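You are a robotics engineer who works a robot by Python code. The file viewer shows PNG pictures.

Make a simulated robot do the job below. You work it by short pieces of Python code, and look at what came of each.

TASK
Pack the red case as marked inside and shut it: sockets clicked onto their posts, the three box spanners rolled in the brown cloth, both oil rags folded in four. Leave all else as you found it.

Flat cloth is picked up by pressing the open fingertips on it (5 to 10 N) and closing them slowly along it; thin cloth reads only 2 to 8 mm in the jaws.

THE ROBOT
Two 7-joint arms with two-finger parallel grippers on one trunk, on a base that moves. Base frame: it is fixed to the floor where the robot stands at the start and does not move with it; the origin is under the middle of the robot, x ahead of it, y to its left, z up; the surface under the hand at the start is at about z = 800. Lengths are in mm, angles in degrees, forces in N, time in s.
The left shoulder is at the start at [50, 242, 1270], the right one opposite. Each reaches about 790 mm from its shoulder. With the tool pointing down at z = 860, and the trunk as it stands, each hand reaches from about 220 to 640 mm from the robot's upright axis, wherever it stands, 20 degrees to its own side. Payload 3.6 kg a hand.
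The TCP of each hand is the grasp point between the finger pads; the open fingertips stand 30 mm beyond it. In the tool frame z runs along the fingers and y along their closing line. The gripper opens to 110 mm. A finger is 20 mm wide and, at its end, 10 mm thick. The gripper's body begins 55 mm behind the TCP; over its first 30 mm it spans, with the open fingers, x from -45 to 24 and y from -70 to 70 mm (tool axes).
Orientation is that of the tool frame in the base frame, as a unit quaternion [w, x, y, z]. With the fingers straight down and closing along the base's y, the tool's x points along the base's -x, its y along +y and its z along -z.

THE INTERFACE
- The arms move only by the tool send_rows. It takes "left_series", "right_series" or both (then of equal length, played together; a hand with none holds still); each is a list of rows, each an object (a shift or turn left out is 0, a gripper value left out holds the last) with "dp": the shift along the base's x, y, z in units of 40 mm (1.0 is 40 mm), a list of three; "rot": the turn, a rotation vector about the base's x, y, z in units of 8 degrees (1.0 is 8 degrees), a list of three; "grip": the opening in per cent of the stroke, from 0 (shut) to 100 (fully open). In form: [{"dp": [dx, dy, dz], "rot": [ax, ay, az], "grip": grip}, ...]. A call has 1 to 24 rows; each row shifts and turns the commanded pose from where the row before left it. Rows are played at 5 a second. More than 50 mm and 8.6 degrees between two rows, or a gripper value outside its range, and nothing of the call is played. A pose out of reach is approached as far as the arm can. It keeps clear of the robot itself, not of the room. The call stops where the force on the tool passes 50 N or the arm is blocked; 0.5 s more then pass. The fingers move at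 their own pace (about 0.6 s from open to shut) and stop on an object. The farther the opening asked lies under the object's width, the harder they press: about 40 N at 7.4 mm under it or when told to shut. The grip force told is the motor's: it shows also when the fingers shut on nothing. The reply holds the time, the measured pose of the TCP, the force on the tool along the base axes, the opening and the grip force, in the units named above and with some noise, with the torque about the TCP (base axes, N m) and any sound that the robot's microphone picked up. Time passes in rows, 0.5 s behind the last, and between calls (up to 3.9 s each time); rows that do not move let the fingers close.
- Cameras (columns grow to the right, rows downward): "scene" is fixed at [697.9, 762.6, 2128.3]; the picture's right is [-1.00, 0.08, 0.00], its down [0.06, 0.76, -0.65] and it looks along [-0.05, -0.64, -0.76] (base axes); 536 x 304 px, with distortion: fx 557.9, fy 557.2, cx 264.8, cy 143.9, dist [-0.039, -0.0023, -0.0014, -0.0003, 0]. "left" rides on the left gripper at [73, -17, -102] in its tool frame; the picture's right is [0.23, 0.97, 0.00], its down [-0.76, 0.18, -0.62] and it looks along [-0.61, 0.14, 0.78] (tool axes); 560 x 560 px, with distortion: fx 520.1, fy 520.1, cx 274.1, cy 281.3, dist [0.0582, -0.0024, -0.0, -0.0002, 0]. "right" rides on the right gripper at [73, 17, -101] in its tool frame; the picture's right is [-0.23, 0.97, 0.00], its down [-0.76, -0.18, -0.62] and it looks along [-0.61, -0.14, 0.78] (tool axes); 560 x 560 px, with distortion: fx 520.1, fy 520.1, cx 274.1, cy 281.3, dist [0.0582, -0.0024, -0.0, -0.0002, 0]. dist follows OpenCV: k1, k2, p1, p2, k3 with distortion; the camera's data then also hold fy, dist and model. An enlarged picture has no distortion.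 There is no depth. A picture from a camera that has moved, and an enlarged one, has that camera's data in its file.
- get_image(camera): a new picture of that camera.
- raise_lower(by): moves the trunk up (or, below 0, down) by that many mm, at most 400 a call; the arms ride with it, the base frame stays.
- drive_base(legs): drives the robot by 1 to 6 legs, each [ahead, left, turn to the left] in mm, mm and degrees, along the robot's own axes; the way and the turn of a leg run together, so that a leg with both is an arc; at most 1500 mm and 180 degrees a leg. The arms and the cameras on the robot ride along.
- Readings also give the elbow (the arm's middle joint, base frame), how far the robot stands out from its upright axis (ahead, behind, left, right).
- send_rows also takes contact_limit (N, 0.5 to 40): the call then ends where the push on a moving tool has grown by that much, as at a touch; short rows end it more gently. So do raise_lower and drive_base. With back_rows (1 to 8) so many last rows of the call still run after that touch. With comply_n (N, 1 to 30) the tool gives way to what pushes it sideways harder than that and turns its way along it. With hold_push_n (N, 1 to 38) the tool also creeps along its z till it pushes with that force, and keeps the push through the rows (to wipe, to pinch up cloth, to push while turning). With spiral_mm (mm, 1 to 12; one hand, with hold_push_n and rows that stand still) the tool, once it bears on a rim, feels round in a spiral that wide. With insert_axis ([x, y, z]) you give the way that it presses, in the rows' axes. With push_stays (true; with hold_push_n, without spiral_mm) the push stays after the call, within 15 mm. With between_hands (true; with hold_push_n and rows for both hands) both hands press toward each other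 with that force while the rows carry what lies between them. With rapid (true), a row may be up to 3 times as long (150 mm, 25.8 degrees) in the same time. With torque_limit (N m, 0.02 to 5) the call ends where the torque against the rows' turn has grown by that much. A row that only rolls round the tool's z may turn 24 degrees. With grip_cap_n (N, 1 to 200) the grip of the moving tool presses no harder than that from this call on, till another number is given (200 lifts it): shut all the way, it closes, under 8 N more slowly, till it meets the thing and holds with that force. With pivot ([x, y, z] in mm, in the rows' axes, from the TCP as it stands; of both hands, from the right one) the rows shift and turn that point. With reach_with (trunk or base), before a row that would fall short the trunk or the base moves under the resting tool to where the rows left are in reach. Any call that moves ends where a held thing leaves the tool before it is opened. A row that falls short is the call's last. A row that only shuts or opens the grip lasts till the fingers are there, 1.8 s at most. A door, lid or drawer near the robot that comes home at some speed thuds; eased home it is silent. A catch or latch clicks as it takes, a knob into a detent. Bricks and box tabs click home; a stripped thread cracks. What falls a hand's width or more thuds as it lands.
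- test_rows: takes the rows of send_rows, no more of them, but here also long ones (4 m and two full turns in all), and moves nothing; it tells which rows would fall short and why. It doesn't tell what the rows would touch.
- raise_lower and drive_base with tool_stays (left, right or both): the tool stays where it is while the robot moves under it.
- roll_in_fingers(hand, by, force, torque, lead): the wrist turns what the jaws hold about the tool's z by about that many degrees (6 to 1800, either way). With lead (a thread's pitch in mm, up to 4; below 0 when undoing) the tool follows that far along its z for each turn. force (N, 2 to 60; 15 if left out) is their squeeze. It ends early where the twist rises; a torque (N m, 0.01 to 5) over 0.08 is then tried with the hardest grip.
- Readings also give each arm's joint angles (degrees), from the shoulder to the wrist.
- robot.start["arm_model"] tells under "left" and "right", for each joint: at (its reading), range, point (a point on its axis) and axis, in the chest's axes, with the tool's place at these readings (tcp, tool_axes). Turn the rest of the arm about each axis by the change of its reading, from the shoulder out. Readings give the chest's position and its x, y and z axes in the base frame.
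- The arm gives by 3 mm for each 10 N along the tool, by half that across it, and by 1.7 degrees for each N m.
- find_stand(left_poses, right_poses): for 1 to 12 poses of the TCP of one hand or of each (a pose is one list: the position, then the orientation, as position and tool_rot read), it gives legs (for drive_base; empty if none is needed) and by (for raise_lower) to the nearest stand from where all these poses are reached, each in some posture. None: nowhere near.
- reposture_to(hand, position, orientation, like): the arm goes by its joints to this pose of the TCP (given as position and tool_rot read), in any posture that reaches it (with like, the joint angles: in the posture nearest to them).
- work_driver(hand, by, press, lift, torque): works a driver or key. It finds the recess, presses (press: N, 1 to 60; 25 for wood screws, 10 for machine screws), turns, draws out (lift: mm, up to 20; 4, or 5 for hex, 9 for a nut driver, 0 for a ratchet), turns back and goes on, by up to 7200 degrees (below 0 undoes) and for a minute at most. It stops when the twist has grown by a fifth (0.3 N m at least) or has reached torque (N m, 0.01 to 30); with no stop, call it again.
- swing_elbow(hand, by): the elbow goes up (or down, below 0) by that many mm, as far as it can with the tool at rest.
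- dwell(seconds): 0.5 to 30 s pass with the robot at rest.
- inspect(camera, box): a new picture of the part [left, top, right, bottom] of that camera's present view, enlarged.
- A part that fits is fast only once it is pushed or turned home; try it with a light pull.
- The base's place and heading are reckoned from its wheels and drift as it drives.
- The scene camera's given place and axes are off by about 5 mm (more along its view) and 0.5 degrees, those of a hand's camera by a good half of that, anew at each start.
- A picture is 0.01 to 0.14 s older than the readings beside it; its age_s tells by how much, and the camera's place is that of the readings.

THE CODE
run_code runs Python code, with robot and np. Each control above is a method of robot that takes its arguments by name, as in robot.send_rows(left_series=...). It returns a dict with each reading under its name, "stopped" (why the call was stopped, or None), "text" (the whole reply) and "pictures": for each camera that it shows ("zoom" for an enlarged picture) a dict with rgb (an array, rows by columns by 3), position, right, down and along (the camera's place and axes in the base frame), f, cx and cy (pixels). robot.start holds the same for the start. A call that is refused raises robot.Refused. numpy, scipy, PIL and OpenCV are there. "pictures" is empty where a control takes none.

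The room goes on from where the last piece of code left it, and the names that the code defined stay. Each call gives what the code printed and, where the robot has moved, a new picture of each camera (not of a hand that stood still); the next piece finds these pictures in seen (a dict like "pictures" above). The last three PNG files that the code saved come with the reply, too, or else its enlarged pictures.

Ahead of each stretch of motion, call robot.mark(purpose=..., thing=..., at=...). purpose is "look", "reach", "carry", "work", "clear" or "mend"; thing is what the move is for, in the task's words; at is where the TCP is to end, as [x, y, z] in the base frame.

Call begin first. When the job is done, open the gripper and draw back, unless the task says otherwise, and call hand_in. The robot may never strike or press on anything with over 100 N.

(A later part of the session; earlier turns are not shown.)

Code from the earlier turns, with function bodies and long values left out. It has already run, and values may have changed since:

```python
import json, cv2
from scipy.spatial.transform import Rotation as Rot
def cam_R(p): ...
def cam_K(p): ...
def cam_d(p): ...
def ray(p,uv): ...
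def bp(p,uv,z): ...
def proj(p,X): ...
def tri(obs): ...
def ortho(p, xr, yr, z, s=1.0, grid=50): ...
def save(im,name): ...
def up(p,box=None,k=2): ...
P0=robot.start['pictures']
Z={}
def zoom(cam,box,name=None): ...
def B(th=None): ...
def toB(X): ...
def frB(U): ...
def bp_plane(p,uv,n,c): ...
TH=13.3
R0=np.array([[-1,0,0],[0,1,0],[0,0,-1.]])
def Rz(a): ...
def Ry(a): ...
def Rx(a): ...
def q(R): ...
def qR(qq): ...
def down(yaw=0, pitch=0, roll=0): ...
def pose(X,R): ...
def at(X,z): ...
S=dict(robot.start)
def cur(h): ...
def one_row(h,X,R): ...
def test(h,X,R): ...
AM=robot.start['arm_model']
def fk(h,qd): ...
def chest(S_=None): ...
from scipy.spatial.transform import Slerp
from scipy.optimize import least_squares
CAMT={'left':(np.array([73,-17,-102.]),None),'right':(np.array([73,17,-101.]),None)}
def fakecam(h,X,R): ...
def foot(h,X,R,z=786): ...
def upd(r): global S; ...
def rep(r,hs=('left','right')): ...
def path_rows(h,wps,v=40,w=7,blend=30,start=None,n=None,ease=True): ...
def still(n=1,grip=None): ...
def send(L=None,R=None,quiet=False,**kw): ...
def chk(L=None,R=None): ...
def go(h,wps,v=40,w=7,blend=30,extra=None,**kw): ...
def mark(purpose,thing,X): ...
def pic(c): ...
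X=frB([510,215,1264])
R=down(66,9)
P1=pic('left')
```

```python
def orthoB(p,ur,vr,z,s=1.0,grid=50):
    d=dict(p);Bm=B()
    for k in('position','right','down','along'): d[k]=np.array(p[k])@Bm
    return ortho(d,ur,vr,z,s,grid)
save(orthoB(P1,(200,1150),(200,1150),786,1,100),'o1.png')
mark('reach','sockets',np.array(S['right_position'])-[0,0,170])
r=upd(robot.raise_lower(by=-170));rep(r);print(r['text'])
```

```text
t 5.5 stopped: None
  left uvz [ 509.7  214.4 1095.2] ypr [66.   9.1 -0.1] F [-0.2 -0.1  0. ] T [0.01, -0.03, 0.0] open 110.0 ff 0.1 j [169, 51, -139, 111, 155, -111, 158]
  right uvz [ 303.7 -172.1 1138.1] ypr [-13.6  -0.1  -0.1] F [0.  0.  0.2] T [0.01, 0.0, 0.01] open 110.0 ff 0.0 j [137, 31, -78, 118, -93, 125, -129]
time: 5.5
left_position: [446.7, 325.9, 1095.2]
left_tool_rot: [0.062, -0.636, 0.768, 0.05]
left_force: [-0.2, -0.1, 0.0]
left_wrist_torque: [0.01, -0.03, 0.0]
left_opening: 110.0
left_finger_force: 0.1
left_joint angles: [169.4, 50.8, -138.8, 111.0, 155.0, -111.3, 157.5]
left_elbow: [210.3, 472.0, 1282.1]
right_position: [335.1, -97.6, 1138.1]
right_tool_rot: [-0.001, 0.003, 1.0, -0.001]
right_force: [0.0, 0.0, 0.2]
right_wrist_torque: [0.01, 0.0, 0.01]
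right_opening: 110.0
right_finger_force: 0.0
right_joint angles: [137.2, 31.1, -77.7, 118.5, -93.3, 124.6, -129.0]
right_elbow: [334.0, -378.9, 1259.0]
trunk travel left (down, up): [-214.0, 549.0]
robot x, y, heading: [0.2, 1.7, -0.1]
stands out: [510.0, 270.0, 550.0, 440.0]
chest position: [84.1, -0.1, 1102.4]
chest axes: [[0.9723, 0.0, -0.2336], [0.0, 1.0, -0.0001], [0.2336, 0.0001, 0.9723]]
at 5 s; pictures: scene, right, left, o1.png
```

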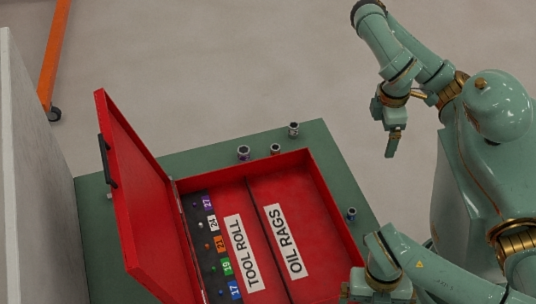

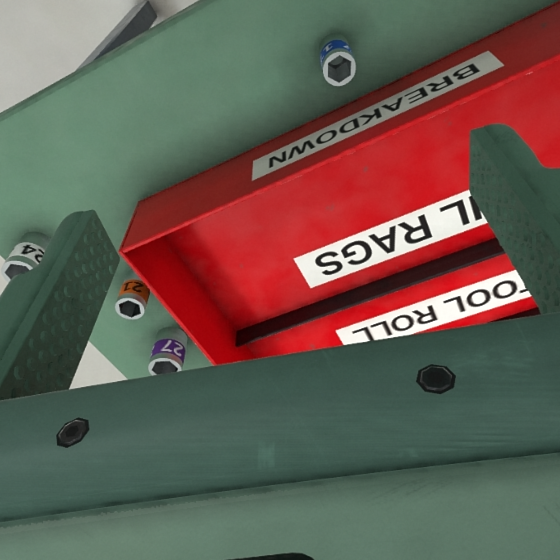

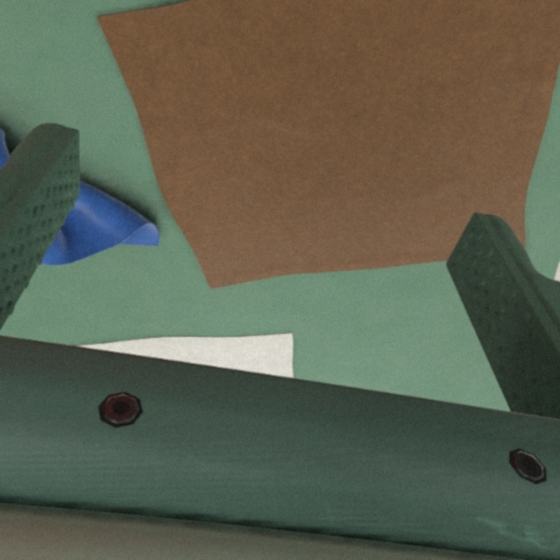

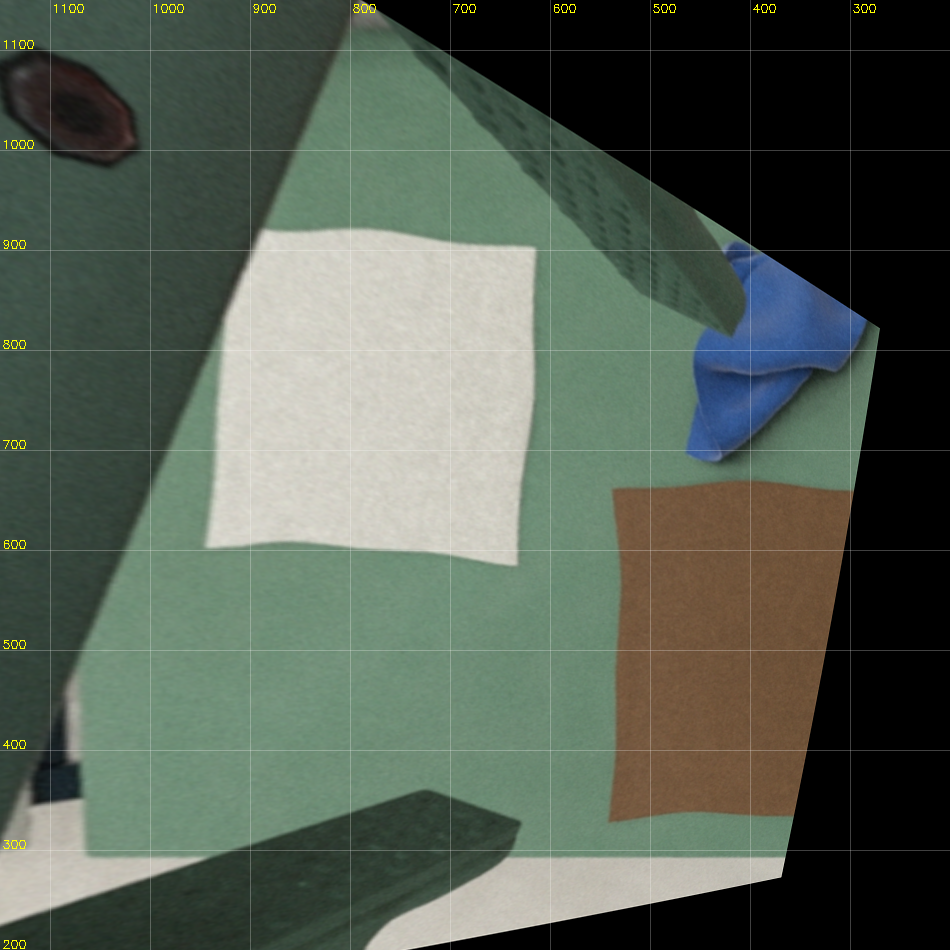

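```python
P2={c:pic(c) for c in('scene','left','right')}
p=zoom('scene',[370,130,536,304],'s_robot3')
ny=np.array([0,1.,0])
for y in (-80,0,80): print(y,bp_plane(P2['scene'],[(438,140),(433,180),(431,215),(433,238),(425,243)],ny,y).round().tolist())
zoom('right',[0,0,200,130],'r_leg')
```

```text
-80 [[202.0, -80.0, 1099.0], [175.0, -80.0, 931.0], [139.0, -80.0, 755.0], [100.0, -80.0, 619.0], [120.0, -80.0, 591.0]]
0 [[249.0, 0.0, 1196.0], [225.0, 0.0, 1045.0], [192.0, 0.0, 885.0], [157.0, 0.0, 762.0], [175.0, 0.0, 737.0]]
80 [[296.0, 80.0, 1294.0], [274.0, 80.0, 1159.0], [245.0, 80.0, 1016.0], [214.0, 80.0, 905.0], [229.0, 80.0, 883.0]]
at 5 s; pictures: 042_zoom.png, 043_zoom.png
```

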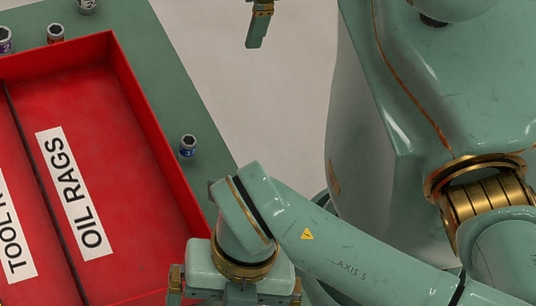

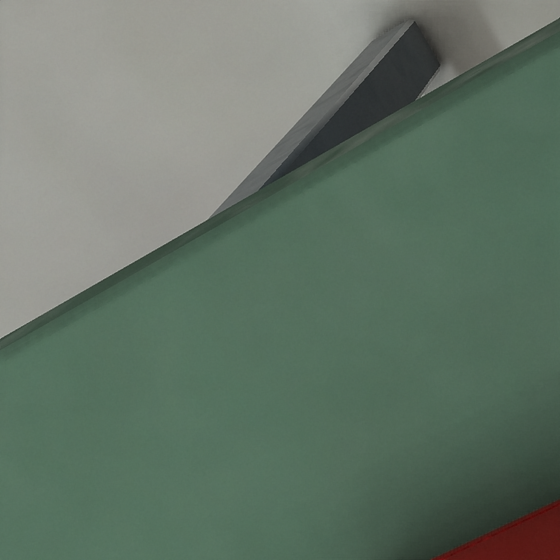

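```python
print('leg',toB(bp(p if False else robot.inspect(camera='right',box=[0,0,200,130])['pictures']['zoom'],[(415,20),(440,65)],0)))
LIM=np.array(AM['left']['range'])
def chest_at(u,v,head,drop):
    Rb=Rz(TH+head);c=frB([u,v,0])+Rb@np.array([30.3+.317*drop,0,1270.9-.991*drop])
    return c,Rb@Ry(4.76+.0515*drop)
def ik(h,X,R,q0,ch,wq=1e-3,wl=1.0):
    c,Rc=ch;Xc=Rc.T@(np.array(X)-c);Rr=Rc.T@R;q0=np.array(q0,float);mid=LIM.mean(1);half=(LIM[:,1]-LIM[:,0])/2
    def f(qd):
        p,Rt,_,_=fk(h,qd)
        return np.r_[(p-Xc),Rot.from_matrix(Rt@Rr.T).as_rotvec(degrees=True)*5,wq*(qd-q0),wl*((qd-mid)/half)**4]
    s=least_squares(f,np.clip(q0,LIM[:,0]+.1,LIM[:,1]-.1),bounds=(LIM[:,0],LIM[:,1]),max_nfev=60)
    p,Rt,pts_,_=fk(h,s.x)
    return s.x,np.linalg.norm(s.fun[:6]),toB(c+Rc@pts_[3])
def show(h,U,R,ch,seeds):
    for q0 in seeds:
        qq,e,el=ik(h,frB(U),R,q0,ch)
        print('  ',h,U,np.round(qq).astype(int).tolist(),'err %.1f'%e,'elbow',el.round())
seedA=[120,35,-85,80,-95,110,-135];seedB=[120,40,-95,80,150,-110,90]
ch=chest_at(85,-100,0,200)
for U,R in [([767,-326,835],down(0,20)),([767,-185,835],down(10,20)),([767,-44,835],down(20,20)),([767,-44,930],down(20,20)),([581,-454,830],down(0,20)),([404,-501,830],down(0,20)),([488,-434,830],down(0,20))]:
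    show('right',U,R,ch,[seedA,seedB])
for U,R in [([767,26,835],down(0,20)),([767,-115,835],down(-20,20)),([553,208,830],down(0,20))]:
    show('left',U,R,ch,[seedA,seedB])
```

```text
leg [[ 323.  -482.2    0. ]
 [ 357.1 -483.1    0. ]]
   right [767, -326, 835] [112, 33, -112, 76, -114, 69, -152] err 0.0 elbow [ 474. -487. 1090.]
   right [767, -326, 835] [90, 34, -74, 76, 91, -94, 70] err 0.0 elbow [ 465. -492. 1002.]
   right [767, -185, 835] [111, 15, -112, 69, -111, 69, -152] err 0.0 elbow [ 506. -394. 1089.]
   right [767, -185, 835] [92, 16, -77, 69, 90, -94, 70] err 0.0 elbow [ 498. -401. 1002.]
   right [767, -44, 835] [106, -9, -107, 42, -108, 73, -167] err 0.0 elbow [ 501. -265. 1062.]
   right [767, -44, 835] [96, -8, -82, 42, 92, -86, 57] err 0.0 elbow [ 499. -269. 1023.]
   right [767, -44, 930] [116, -9, -105, 43, -104, 82, -172] err 0.0 elbow [ 498. -268. 1117.]
   right [767, -44, 930] [106, -8, -80, 43, 102, -96, 60] err 0.0 elbow [ 502. -270. 1077.]
   right [581, -454, 830] [108, 76, -105, 122, -134, 78, -151] err 0.0 elbow [ 300. -638. 1066.]
   right [581, -454, 830] [77, 76, -71, 122, 91, -87, 73] err 0.0 elbow [ 293. -638. 1029.]
   right [404, -501, 830] [116, 116, -114, 144, -136, 81, -172] err 17.9 elbow [  89. -634. 1035.]
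   right [404, -501, 830] [136, 122, -127, 144, 95, -95, 55] err 17.9 elbow [  83. -619.  979.]
   right [488, -434, 830] [85, 87, -85, 142, -144, 84, -145] err 0.0 elbow [ 239. -652. 1056.]
   right [488, -434, 830] [68, 87, -67, 142, 85, -85, 84] err 0.0 elbow [ 237. -652. 1052.]
   left [767, 26, 835] [111, 19, -112, 72, -115, 72, -144] err 0.0 elbow [ 500.  219. 1090.]
   left [767, 26, 835] [92, 21, -78, 72, 90, -96, 79] err 0.0 elbow [ 493.  226. 1005.]
   left [767, -115, 835] [108, -1, -110, 53, -107, 70, -163] err 0.0 elbow [ 509.  111. 1075.]
   left [767, -115, 835] [94, 1, -80, 53, 91, -89, 59] err 0.0 elbow [ 505.  116. 1014.]
   left [553, 208, 830] [108, 73, -106, 131, -140, 82, -141] err 0.0 elbow [ 314.  432. 1066.]
   left [553, 208, 830] [79, 73, -73, 131, 89, -92, 86] err 0.0 elbow [ 306.  432. 1024.]
at 5 s; pictures: 044_zoom.png
```

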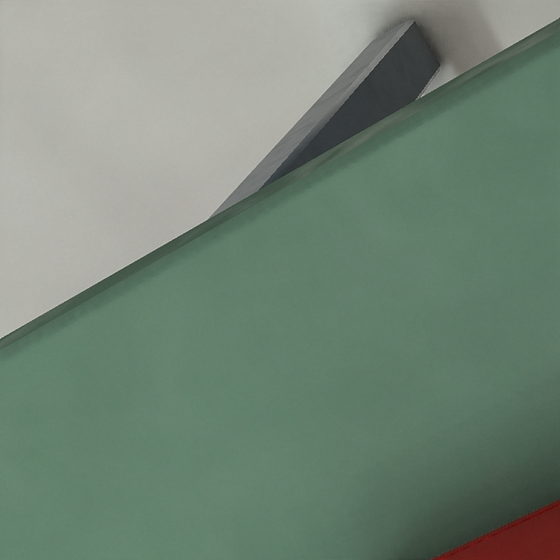

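```python
ch=chest()
for U,R in [([364,-151,825],down(25,20)),([364,-151,915],down(25,20)),([364,-151,825],down(45,20)),([364,-151,915],down(45,20))]:
    show('right',U,R,ch,[seedA,seedB])
for U,R in [([336,-29,825],down(-60,20)),([336,-29,915],down(-60,20)),([336,-29,825],down(-40,20))]:
    show('left',U,R,ch,[seedB])
qB,e,_=ik('right',frB([360,-190,960]),down(25,20),seedB,ch);print(qB,e)
qA=np.array(S['right_joint angles'])
for t in np.linspace(0,1,11):
    p_,R_,pp,_=fk('right',qA+(qB-qA)*t);print(round(t,1),toB(ch[0]+ch[1]@p_),toB(ch[0]+ch[1]@pp[5]),toB(ch[1]@R_[:,2])*100)
print(chk(L=path_rows('left',[(frB([330,-10,915]),down(-60,20))])))
```

```text
right [364, -151, 825] [111, 27, -119, 134, -145, 73, -121] err 0.0 elbow [ 297. -443. 1121.]
   right [364, -151, 825] [81, 34, -89, 134, 82, -102, 93] err 0.0 elbow [ 257. -464.  993.]
   right [364, -151, 915] [123, 30, -110, 137, -127, 75, -128] err 0.0 elbow [ 276. -452. 1184.]
   right [364, -151, 915] [103, 34, -91, 138, 101, -98, 97] err 0.0 elbow [ 279. -467. 1097.]
   right [364, -151, 825] [114, 30, -122, 132, -136, 60, -142] err 0.0 elbow [ 288. -453. 1135.]
   right [364, -151, 825] [78, 37, -85, 132, 85, -95, 64] err 0.0 elbow [ 241. -475.  985.]
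   right [364, -151, 915] [127, 33, -115, 136, -116, 63, -150] err 0.0 elbow [ 262. -461. 1198.]
   right [364, -151, 915] [99, 37, -86, 136, 103, -93, 69] err 0.0 elbow [ 265. -481. 1079.]
   left [336, -29, 825] [80, 31, -93, 141, 81, -105, 96] err 0.0 elbow [439. 282. 985.]
   left [336, -29, 915] [112, 28, -98, 144, 99, -89, 99] err 5.0 elbow [ 463.  263. 1135.]
   left [336, -29, 825] [86, 25, -99, 141, 84, -112, 126] err 0.0 elbow [ 452.  250. 1004.]
[111.2  42.6 -88.1 139.6 110.9 -95.9  89.2] 0.008933206805731642
0.0 [ 303.2 -171.9 1138.8] [ 303.5 -171.9 1328.7] [  -0.2   -0.  -100. ]
0.1 [ 278.9 -126.9 1128.6] [ 309.7 -177.4 1309.1] [-16.2  26.6 -95. ]
0.2 [ 253.   -79.8 1142. ] [ 314.5 -182.7 1289.3] [-32.4  54.2 -77.5]
0.3 [ 243.3  -40.1 1176.1] [ 317.9 -187.8 1269.4] [-39.2  77.8 -49.1]
0.4 [ 262.7  -14.9 1214.6] [ 319.7 -192.7 1249.6] [-30.   93.6 -18.4]
0.5 [ 310.2   -7.7 1234.8] [ 320.1 -197.4 1229.9] [-5.2 99.8  2.6]
0.6 [ 369.4  -18.9 1219.5] [ 319.  -201.9 1210.6] [26.6 96.3  4.7]
0.7 [ 416.3  -46.4 1166.5] [ 316.5 -206.1 1191.6] [ 52.6  84.  -13.2]
0.8 [ 431.2  -86.9 1090.3] [ 312.7 -210.1 1173.2] [ 62.4  64.8 -43.7]
0.9 [ 408.7 -136.4 1014.6] [ 307.5 -213.9 1155.5] [ 53.3  40.8 -74.2]
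1.0 [ 360. -190.  960.] [ 301.1 -217.5 1138.5] [ 31.   14.5 -94. ]
left hand would fall short: row 12, 13, 14, 15, 16, 17, 18, 19 (row 12: joint 4 at its end (1 is at the shoulder); short by 10.0 mm and 3.0 degrees; the last pose is in reach with the trunk moved by 100.0 mm; with reach_with the robot looks for a place from which the rows are in reach)
at 5 s; pictures: scene
```

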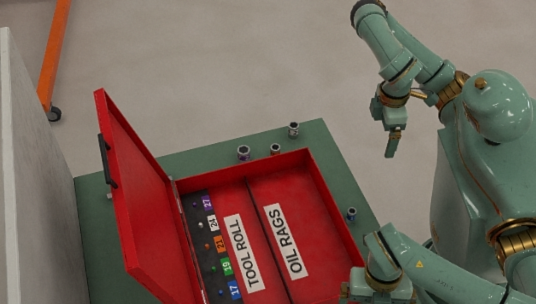

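```python
def base_uv():
    x,y,hd=S['robot x, y, heading'];U=toB([x,y,0]);return np.array([U[0],U[1],hd-TH])
def leg_to(u,v,head=0):
    x,y,hd=S['robot x, y, heading'];d=frB([u,v,0])-np.array([x,y,0]);turn=TH+head-hd
    l=Rz(-(hd+turn/2))@d;a=np.radians(turn)/2
    if abs(a)>1e-6:l=l*a/np.sin(a)
    return [float(l[0]),float(l[1]),float(turn)]
mark('reach','sockets 17 and 13',frB([340,-151,1138]))
r=upd(robot.drive_base(legs=[leg_to(-5,-75)]));rep(r);print(base_uv(),S['chest position'])
RL=down(-50,20);RR=down(30,20)
XL=frB([340,-15,915]);XR=frB([358,-160,915])
print(chk(L=path_rows('left',[(XL,RL,50)])));print(chk(R=path_rows('right',[(XR,RR,55)])))
```

```text
t 6.8 stopped: None
  left uvz [ 439.7  253.8 1094.2] ypr [79.8  9.   0. ] F [ 0.2 -0.1  0.1] T [0.0, 0.03, -0.01] open 110.0 ff 0.1 j [169, 51, -139, 111, 155, -111, 158]
  right uvz [ 332.1 -170.4 1136.8] ypr [ 0.3 -0.2 -0.1] F [-0.  -0.1  0. ] T [0.01, -0.01, 0.0] open 110.0 ff 0.0 j [137, 31, -78, 118, -93, 124, -129]
[ -6.5 -74.5   0.4] [95.0, -54.8, 1102.4]
left hand would fall short: row 14, 15, 17 (row 14: joint 4 at its end (1 is at the shoulder); short by 9.0 mm and 3.0 degrees; the last pose is in reach with the trunk moved by 50.0 mm; with reach_with the robot looks for a place from which the rows are in reach)
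right hand would fall short: row 6, 7 (row 6: joint 4 at its end (1 is at the shoulder); short by 9.0 mm and 2.0 degrees; the last pose is in reach with the trunk moved by 50.0 mm; with reach_with the robot looks for a place from which the rows are in reach)
at 7 s; pictures: scene, right, left
```

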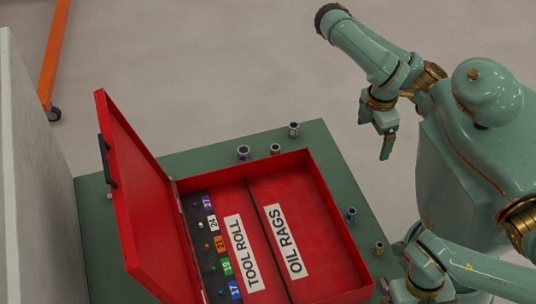

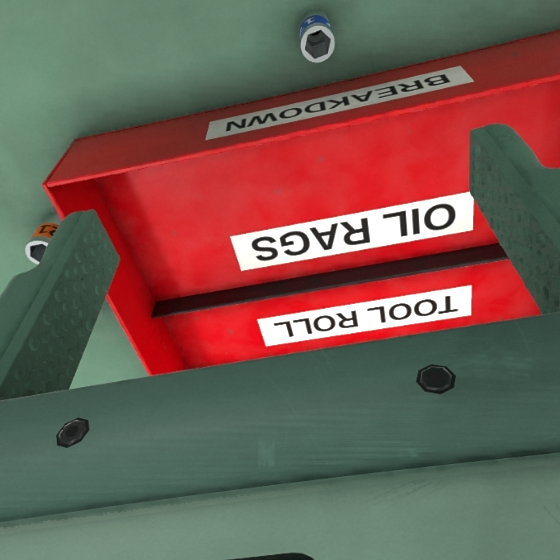

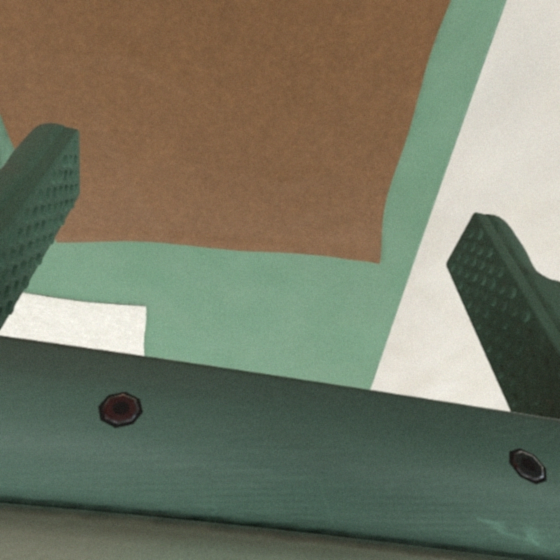

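```python
P3={c:pic(c) for c in('scene','left','right')}
Z['s13']=zoom('scene',[335,195,405,265]);Z['r17a']=zoom('right',[270,0,365,95])
print(tri([(Z['r_front'],(163,64)),(P3['right'],(318,44)),(P2['right'],(339,68))]))
XR=frB([362,-153,897]);RR=down(30,12);XL=frB([365,150,1090]);RL=down(-5,-6)
L=path_rows('left',[(XL,RL)],w=8);R=path_rows('right',[(XR,RR,56)],n=len(L))
print(foot('left',XL,RL).tolist(),chk(L,R))
```

```text
(array([383.6, -62.6, 856.6]), [1.4, 1.7, 1.0])
[[362.0, -32.0], [334.0, 157.0], [310.0, 348.0], [586.0, 477.0], [634.0, 201.0], [654.0, -73.0]] left hand would fall short: row 9, 10, 11 (row 9: joint 1, 5 at its end (1 is at the shoulder); short by 6.0 mm and 4.0 degrees; another posture of the arm reaches the last pose; with reach_with the robot looks for a place from which the rows are in reach)
at 7 s; pictures: scene, 054_zoom.png, 055_zoom.png
```

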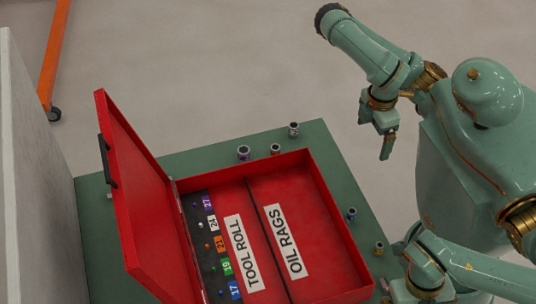

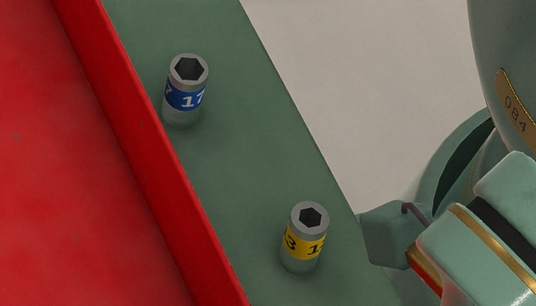

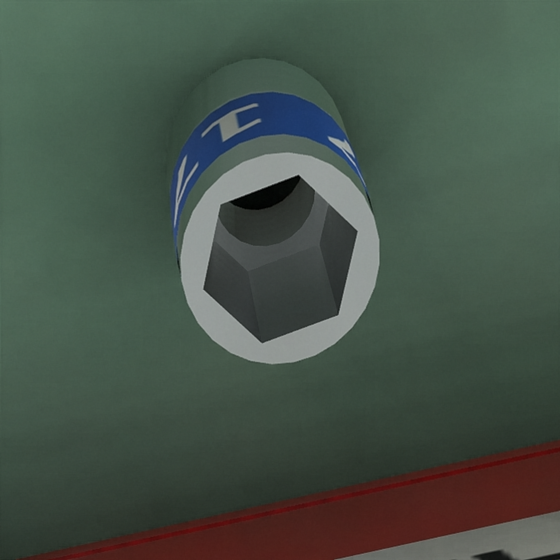

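```python
X,e=tri([(Z['s13'],(189,68)),(Z['r17a'],(280,259))]);print(toB(X),e)
for U,RL in [([375,150,1050],down(-5,0)),([380,150,1030],down(-10,0)),([400,170,1050],down(-20,0))]:
    XL=frB(U);L=path_rows('left',[(XL,RL)],w=8);R=path_rows('right',[(XR,RR,56)],n=len(L));t=chk(L,R);print(U,t)
    if 'every row' in t: break
if 'every row' in t:
    mark('reach','socket 17',XR);send(L,R)
    P4={c:pic(c) for c in('left','right')}
    save(orthoB(P4['left'],(250,750),(-100,500),786,1.5,50),'o1.png')
```

```text
[ 363.3 -147.5  842.2] [0.1, 0.1]
[375, 150, 1050] every row is in reach
t 9.6 stopped: None
  left uvz [ 374.5  149.9 1050.3] ypr [-5.2 -0.1 -0.2] F [0.  0.1 0.1] T [0.0, -0.02, 0.01] open 110.0 ff 0.1 j [142, 56, -103, 129, 156, -113, 102]
  right uvz [ 361.4 -152.7  897. ] ypr [29.7 12.   0.2] F [-0.1 -0.3 -0.2] T [0.05, 0.0, 0.01] open 56.2 ff 0.0 j [112, 31, -101, 138, -130, 93, -128]
  extra {"left joints allow a turn about the tool's z of": [290.0, -90.0], "right joints allow a turn about the tool's z of": [330.0, -60.0]}
at 10 s; pictures: scene, right, left, o1.png
```

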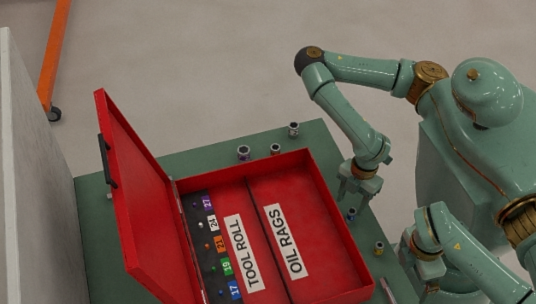

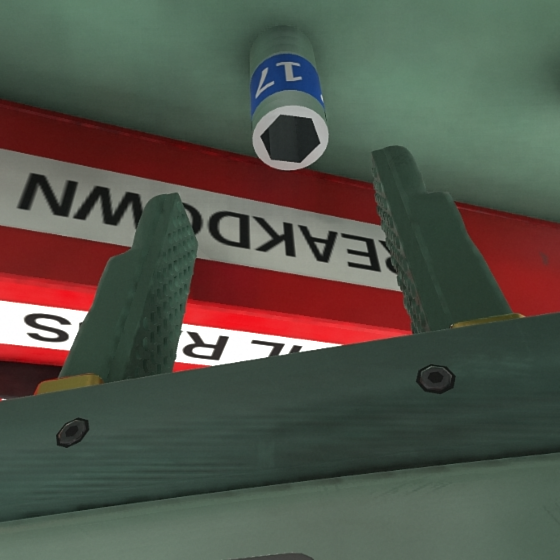

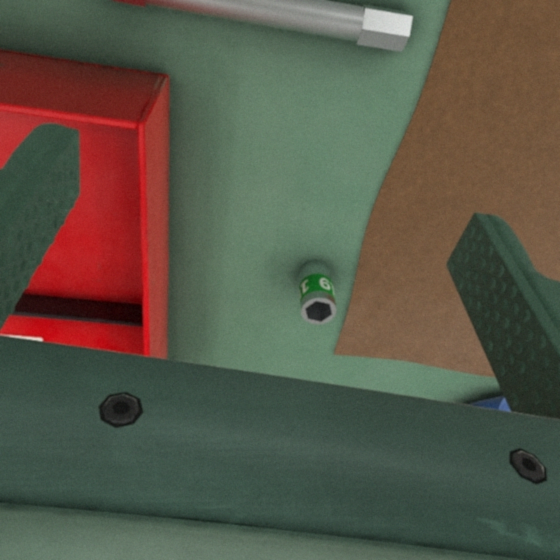

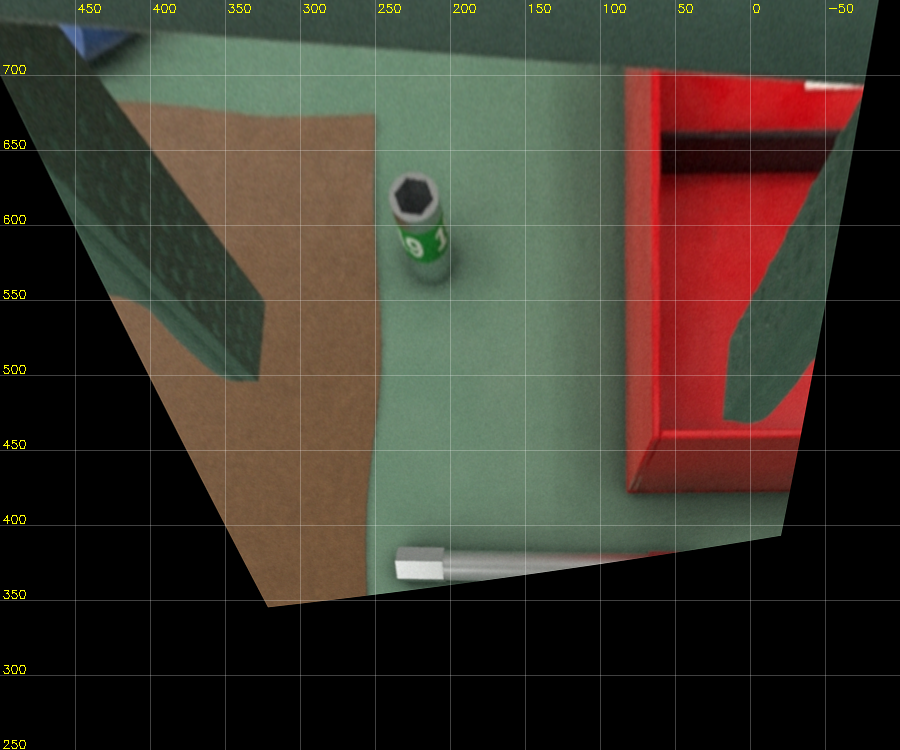

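```python
Z['r17b']=zoom('right',[205,10,375,180]);Z['s_behind']=zoom('scene',[70,165,150,225]);Z['l19a']=zoom('left',[265,245,365,345])
```

```text
at 10 s; pictures: 063_zoom.png, 064_zoom.png, 065_zoom.png
```

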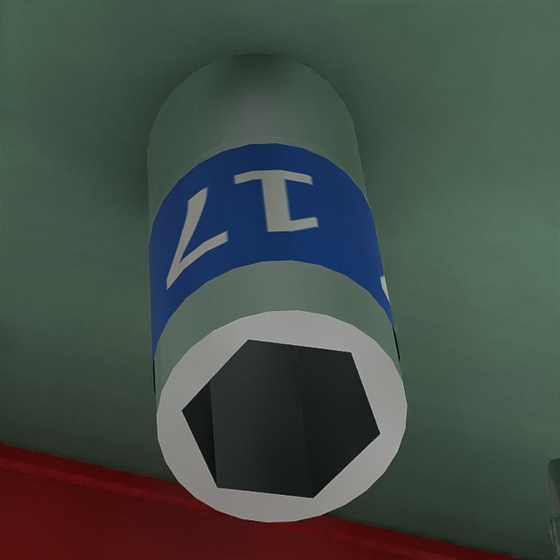

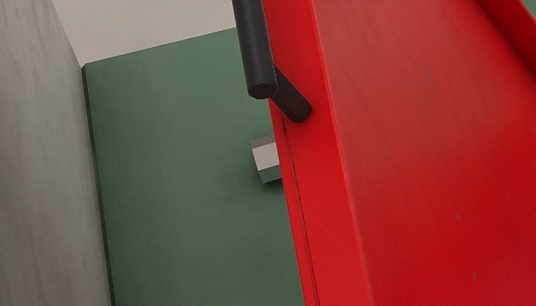

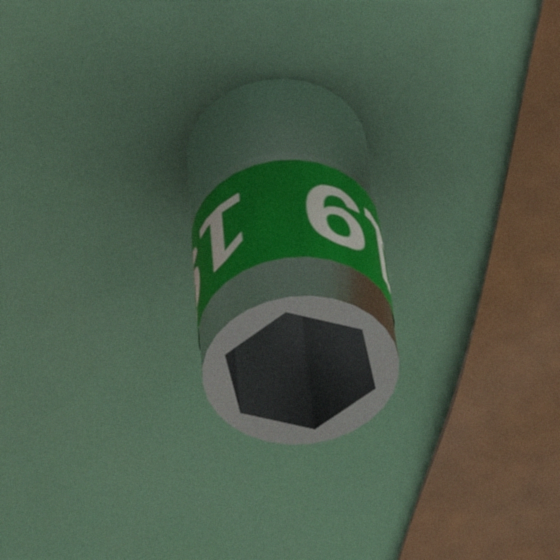

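```python
np.set_printoptions(precision=1,suppress=True,linewidth=160)
hb=[(248,339),(351,352),(380,434),(314,498),(217,488),(182,411)];ha=[(301,175),(357,232),(339,315),(262,343),(204,290),(220,204)]
X,e=tri([(Z['r17a'],np.mean(ha,0)),(Z['r17b'],np.mean(hb,0))]);print(toB(X),e)
for z in (836,840,844):
    H=toB(bp(Z['r17b'],hb,z));c=H.mean(0);print(z,c,np.linalg.norm(H-c,axis=1), np.linalg.norm(toB(bp(Z['r17b'],[(157,420),(407,415),(290,311),(275,521)],z))-c,axis=1))
    for zb in (786,790,794):print('   foot',zb,np.linalg.norm(toB(bp(Z['r17b'],(253,52),zb))[:2]-c[:2]))
def tool2w(h,t,S_=None):
    S_=S_ or S;return np.array(S_[h+'_position'])+np.array(t,float)@qR(S_[h+'_tool_rot']).T
o=S['right_opening']/2
print(proj(P4['right'],tool2w('right',[[10,o,30],[10,-o,30],[-10,o,30],[-10,-o,30],[10,o+10,30],[10,-o-10,30]])))
Z['rf']=zoom('right',[120,110,460,340])
```

```text
[ 361.7 -146.4  845.3] [1.5, 1.5]
836 [ 366.9 -142.4  836. ] [10.1 10.1 10.1 10.1 10.2 10.1] [12.5 12.5 12.4 12.3]
   foot 786 13.901987211301822
   foot 790 15.721030802892257
   foot 794 17.542775445694623
840 [ 364.3 -143.6  840. ] [9.9 9.9 9.8 9.8 9.9 9.8] [12.1 12.2 12.  11.9]
   foot 786 11.079544118956443
   foot 790 12.892758234198126
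   foot 794 14.710633284714714
844 [ 361.7 -144.7  844. ] [9.6 9.6 9.5 9.5 9.6 9.5] [11.8 11.8 11.7 11.6]
   foot 786 8.271810070358493
   foot 790 10.073287187455698
   foot 794 11.884106505418305
[[369.2 146.5]
 [170.1 188.9]
 [376.9 210. ]
 [193.  245.9]
 [407.3 138.1]
 [136.7 195.8]]
at 10 s; pictures: 066_zoom.png
```

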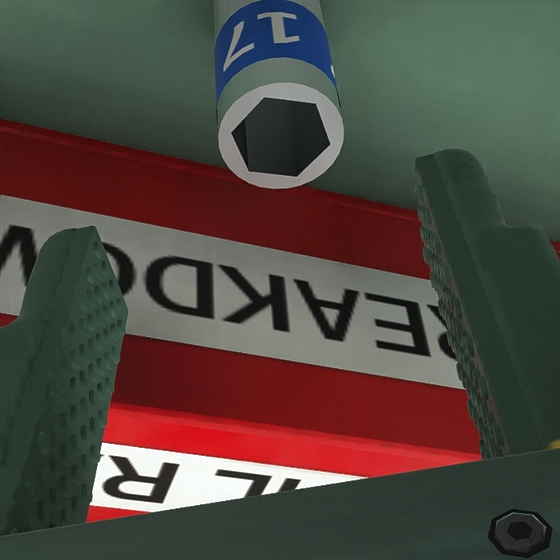

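```python
G=frB([365,-144.8,828]);RR=down(30,20)
rows=path_rows('right',[(frB([364,-146,865]),down(30,17),50),(G,RR,50)],v=28)
print(chk(R=rows))
mark('reach','socket 17',G)
r=send(R=rows+still(1,0)+still(1))
```

```text
every row is in reach
t 11.4 stopped: None
  right uvz [ 364.7 -144.3  829.3] ypr [30.4 20.1 -0.1] F [-0.8  1.1  4.6] T [0.07, 0.06, 0.0] open 23.0 ff 40.1 j [104, 29, -112, 139, -153, 88, -119]
  extra {'left_mean force': [-0.12, -0.02, 0.03], 'right_mean force': [-0.82, 0.73, 5.09], "right joints allow a turn about the tool's z of": [310.0, -110.0]}
at 11 s; pictures: scene, right
```

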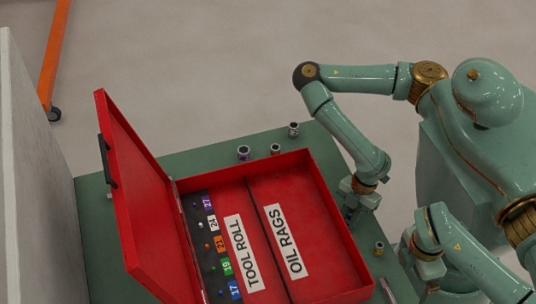

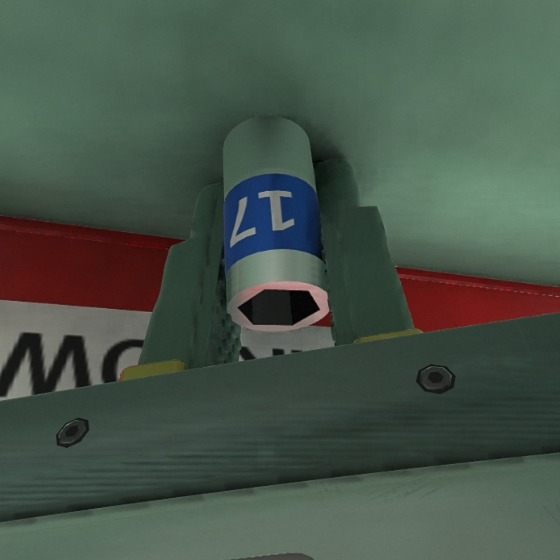

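```python
Z['r17h']=zoom('right',[160,100,400,340]);H17=dict(S)
U13=toB(bp(Z['s13'],(310,217),842));print(U13)
XL=frB([U13[0]+2,U13[1]+3,897]);RL=down(-50,12)
R=path_rows('right',[(frB([363,-147,910]),down(30,18),None,28),(frB([470,-260,960]),down(20,20))],blend=35)
L=path_rows('left',[(frB([350,30,960]),down(-40,8),52),(XL,RL,52)],v=30)
t=chk(L,R);print(len(L),len(R),t)
if 'every row' in t:
    mark('reach','socket 13',XL);send(L,R)
    P5={c:pic(c) for c in('left','right')}
```

```text
[337.4 -26.4 842. ]
9 8 every row is in reach
t 13.7 stopped: None
  left uvz [339.5 -24.5 897.4] ypr [-49.6  12.1  -0. ] F [ 0.   0.  -0.1] T [0.01, -0.04, 0.01] open 51.9 ff 0.0 j [110, 27, -99, 138, 105, -91, 90]
  right uvz [ 470.8 -261.3  958.9] ypr [20.  19.9 -0.3] F [ 0.   0.  -0.8] T [0.01, 0.0, 0.0] open 23.0 ff 40.4 j [120, 54, -100, 129, -124, 90, -150]
  extra {"left joints allow a turn about the tool's z of": [290.0, -80.0], "right joints allow a turn about the tool's z of": [350.0, -30.0]}
at 14 s; pictures: scene, right, left, 070_zoom.png
```

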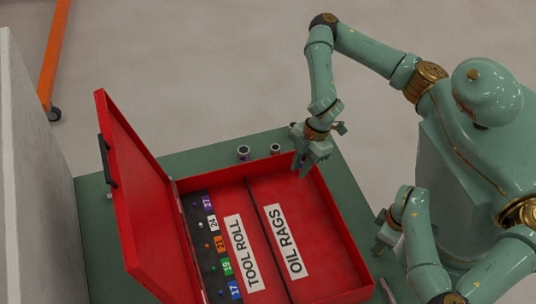

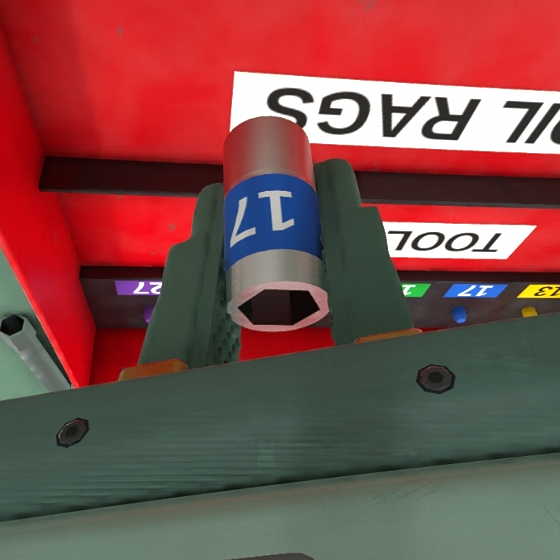

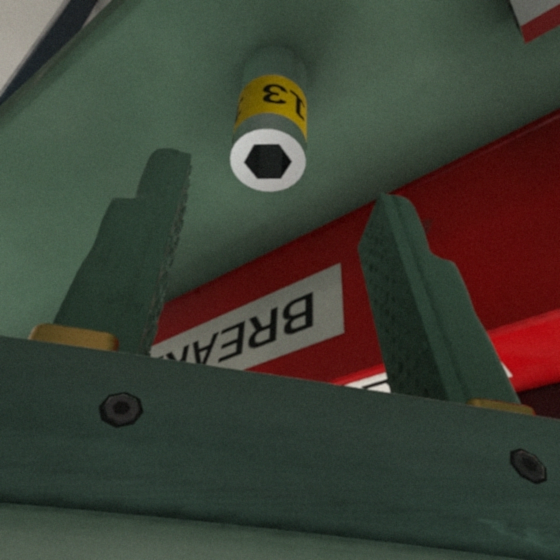

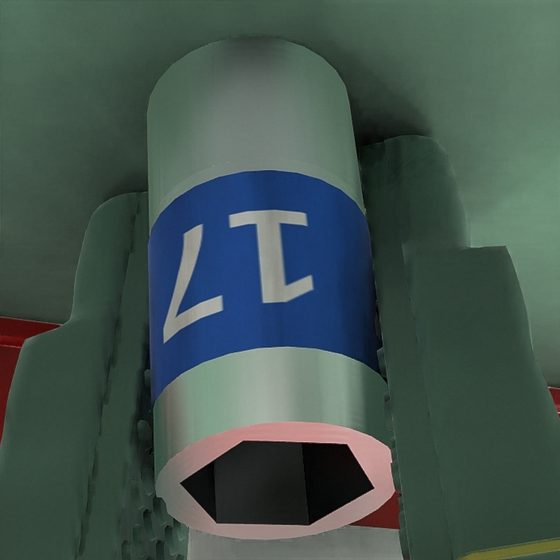

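```python
Z['l13b']=zoom('left',[185,30,355,200]);Z['lf']=zoom('left',[100,110,440,340])
o=S['left_opening']/2
print(proj(P5['left'],tool2w('left',[[10,o,30],[10,-o,30],[-10,o,30],[-10,-o,30],[10,o+10,30],[10,-o-10,30]])))
```

```text
[[369.8 186.2]
 [187.4 146.7]
 [347.6 242.9]
 [179.  209.5]
 [403.1 193.2]
 [149.7 138.3]]
at 14 s; pictures: 076_zoom.png, 077_zoom.png
```

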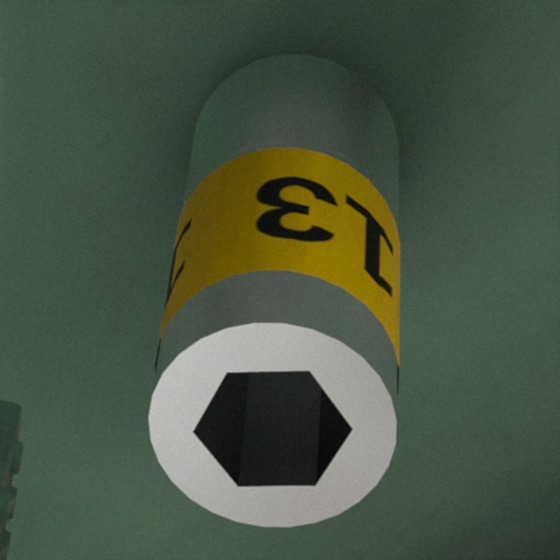

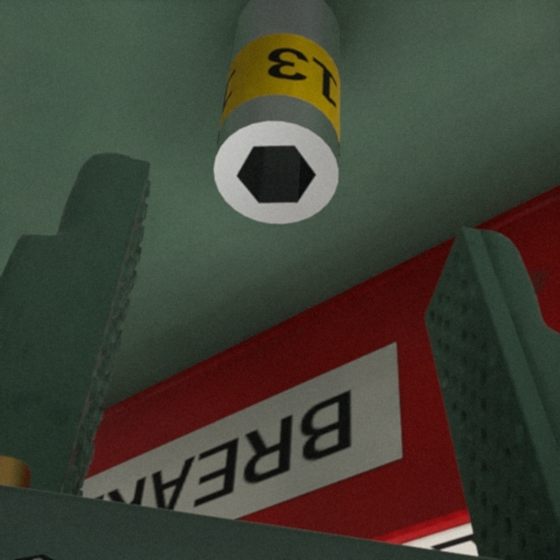

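```python
def hexfit(p,hv,af):
    o=np.array(p['position']);z0=840
    H=bp(p,hv,z0);r=np.linalg.norm(H-H.mean(0),axis=1).mean()
    z=o[2]-(o[2]-z0)*(af/np.sqrt(3))/r;H=bp(p,hv,z);return H.mean(0)
h13=[(227,372),(310,371),(352,429),(316,485),(239,486),(193,431)]
C=hexfit(Z['l13b'],h13,13);print(toB(C),np.linalg.norm(bp(Z['l13b'],[(149,425),(397,425),(265,323),(277,527)],C[2])-C,axis=1))
C2=bp(Z['l13b'],np.mean(h13,0),840.5);print(toB(C2))
for zb in (786,790,794):print('   foot',zb,np.linalg.norm(bp(Z['l13b'],(297,54),zb)[:2]-C2[:2]))
```

```text
[341.7 -30.8 852.2] [11.6 11.6 11.6 11.7]
[348.4 -36.7 840.5]
   foot 786 11.861122164956587
   foot 790 13.843867909548534
   foot 794 15.829252238581601
at 14 s; pictures: none, as the robot has not moved
```

```python
def darkblob(p,thr=None):
    g=cv2.GaussianBlur(p['rgb'].astype(np.float32).mean(2),(0,0),2)
    t=(np.percentile(g,5)+np.median(g))/2+3
    m=(g<t).astype(np.uint8);m=cv2.morphologyEx(m,cv2.MORPH_CLOSE,np.ones((25,25),np.uint8))
    cs,_=cv2.findContours(m,cv2.RETR_EXTERNAL,cv2.CHAIN_APPROX_NONE);c=max(cs,key=cv2.contourArea);c=cv2.convexHull(c);M=cv2.moments(c)
    return np.array([M['m10']/M['m00'],M['m01']/M['m00']]),np.sqrt(M['m00']/np.pi)
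SC={}
ims=[]
for h,nm,c in [('left','m',(121,409)),('left','p',(526,466)),('right','m',(72,432)),('right','p',(436,378))]:
    p=zoom(h,[c[0]-32,c[1]-32,c[0]+32,c[1]+32]);uv,rr=darkblob(p)
    d=ray(p,uv)[0];raw=proj(P5[h],np.array(p['position'])+d*100);SC[h,nm]=raw;print(h,nm,uv,rr,raw)
    im=p['rgb'].copy();cv2.circle(im,tuple(int(a) for a in uv),4,(255,0,0),-1);ims.append(cv2.resize(im,(280,280)))
save(np.hstack(ims),'a.png')
save(np.vstack([np.hstack([up(P0['left'],[0,100,140,300],3),up(P0['left'],[420,100,560,300],3)])]),'b.png')
save(np.vstack([np.hstack([up(P0['right'],[0,100,140,300],3),up(P0['right'],[420,100,560,300],3)])]),'c.png')
```

```text
left m [277.8 286.7] 170.0500537056944 [120.8 409.7]
left p [298.5 281.6] 144.28259270064393 [528.1 466.2]
right m [283.4 285.5] 126.76512587916046 [ 72.4 432.6]
right p [277.7 288.6] 146.54166015677336 [435.7 379. ]
at 14 s; pictures: a.png, b.png, c.png
```

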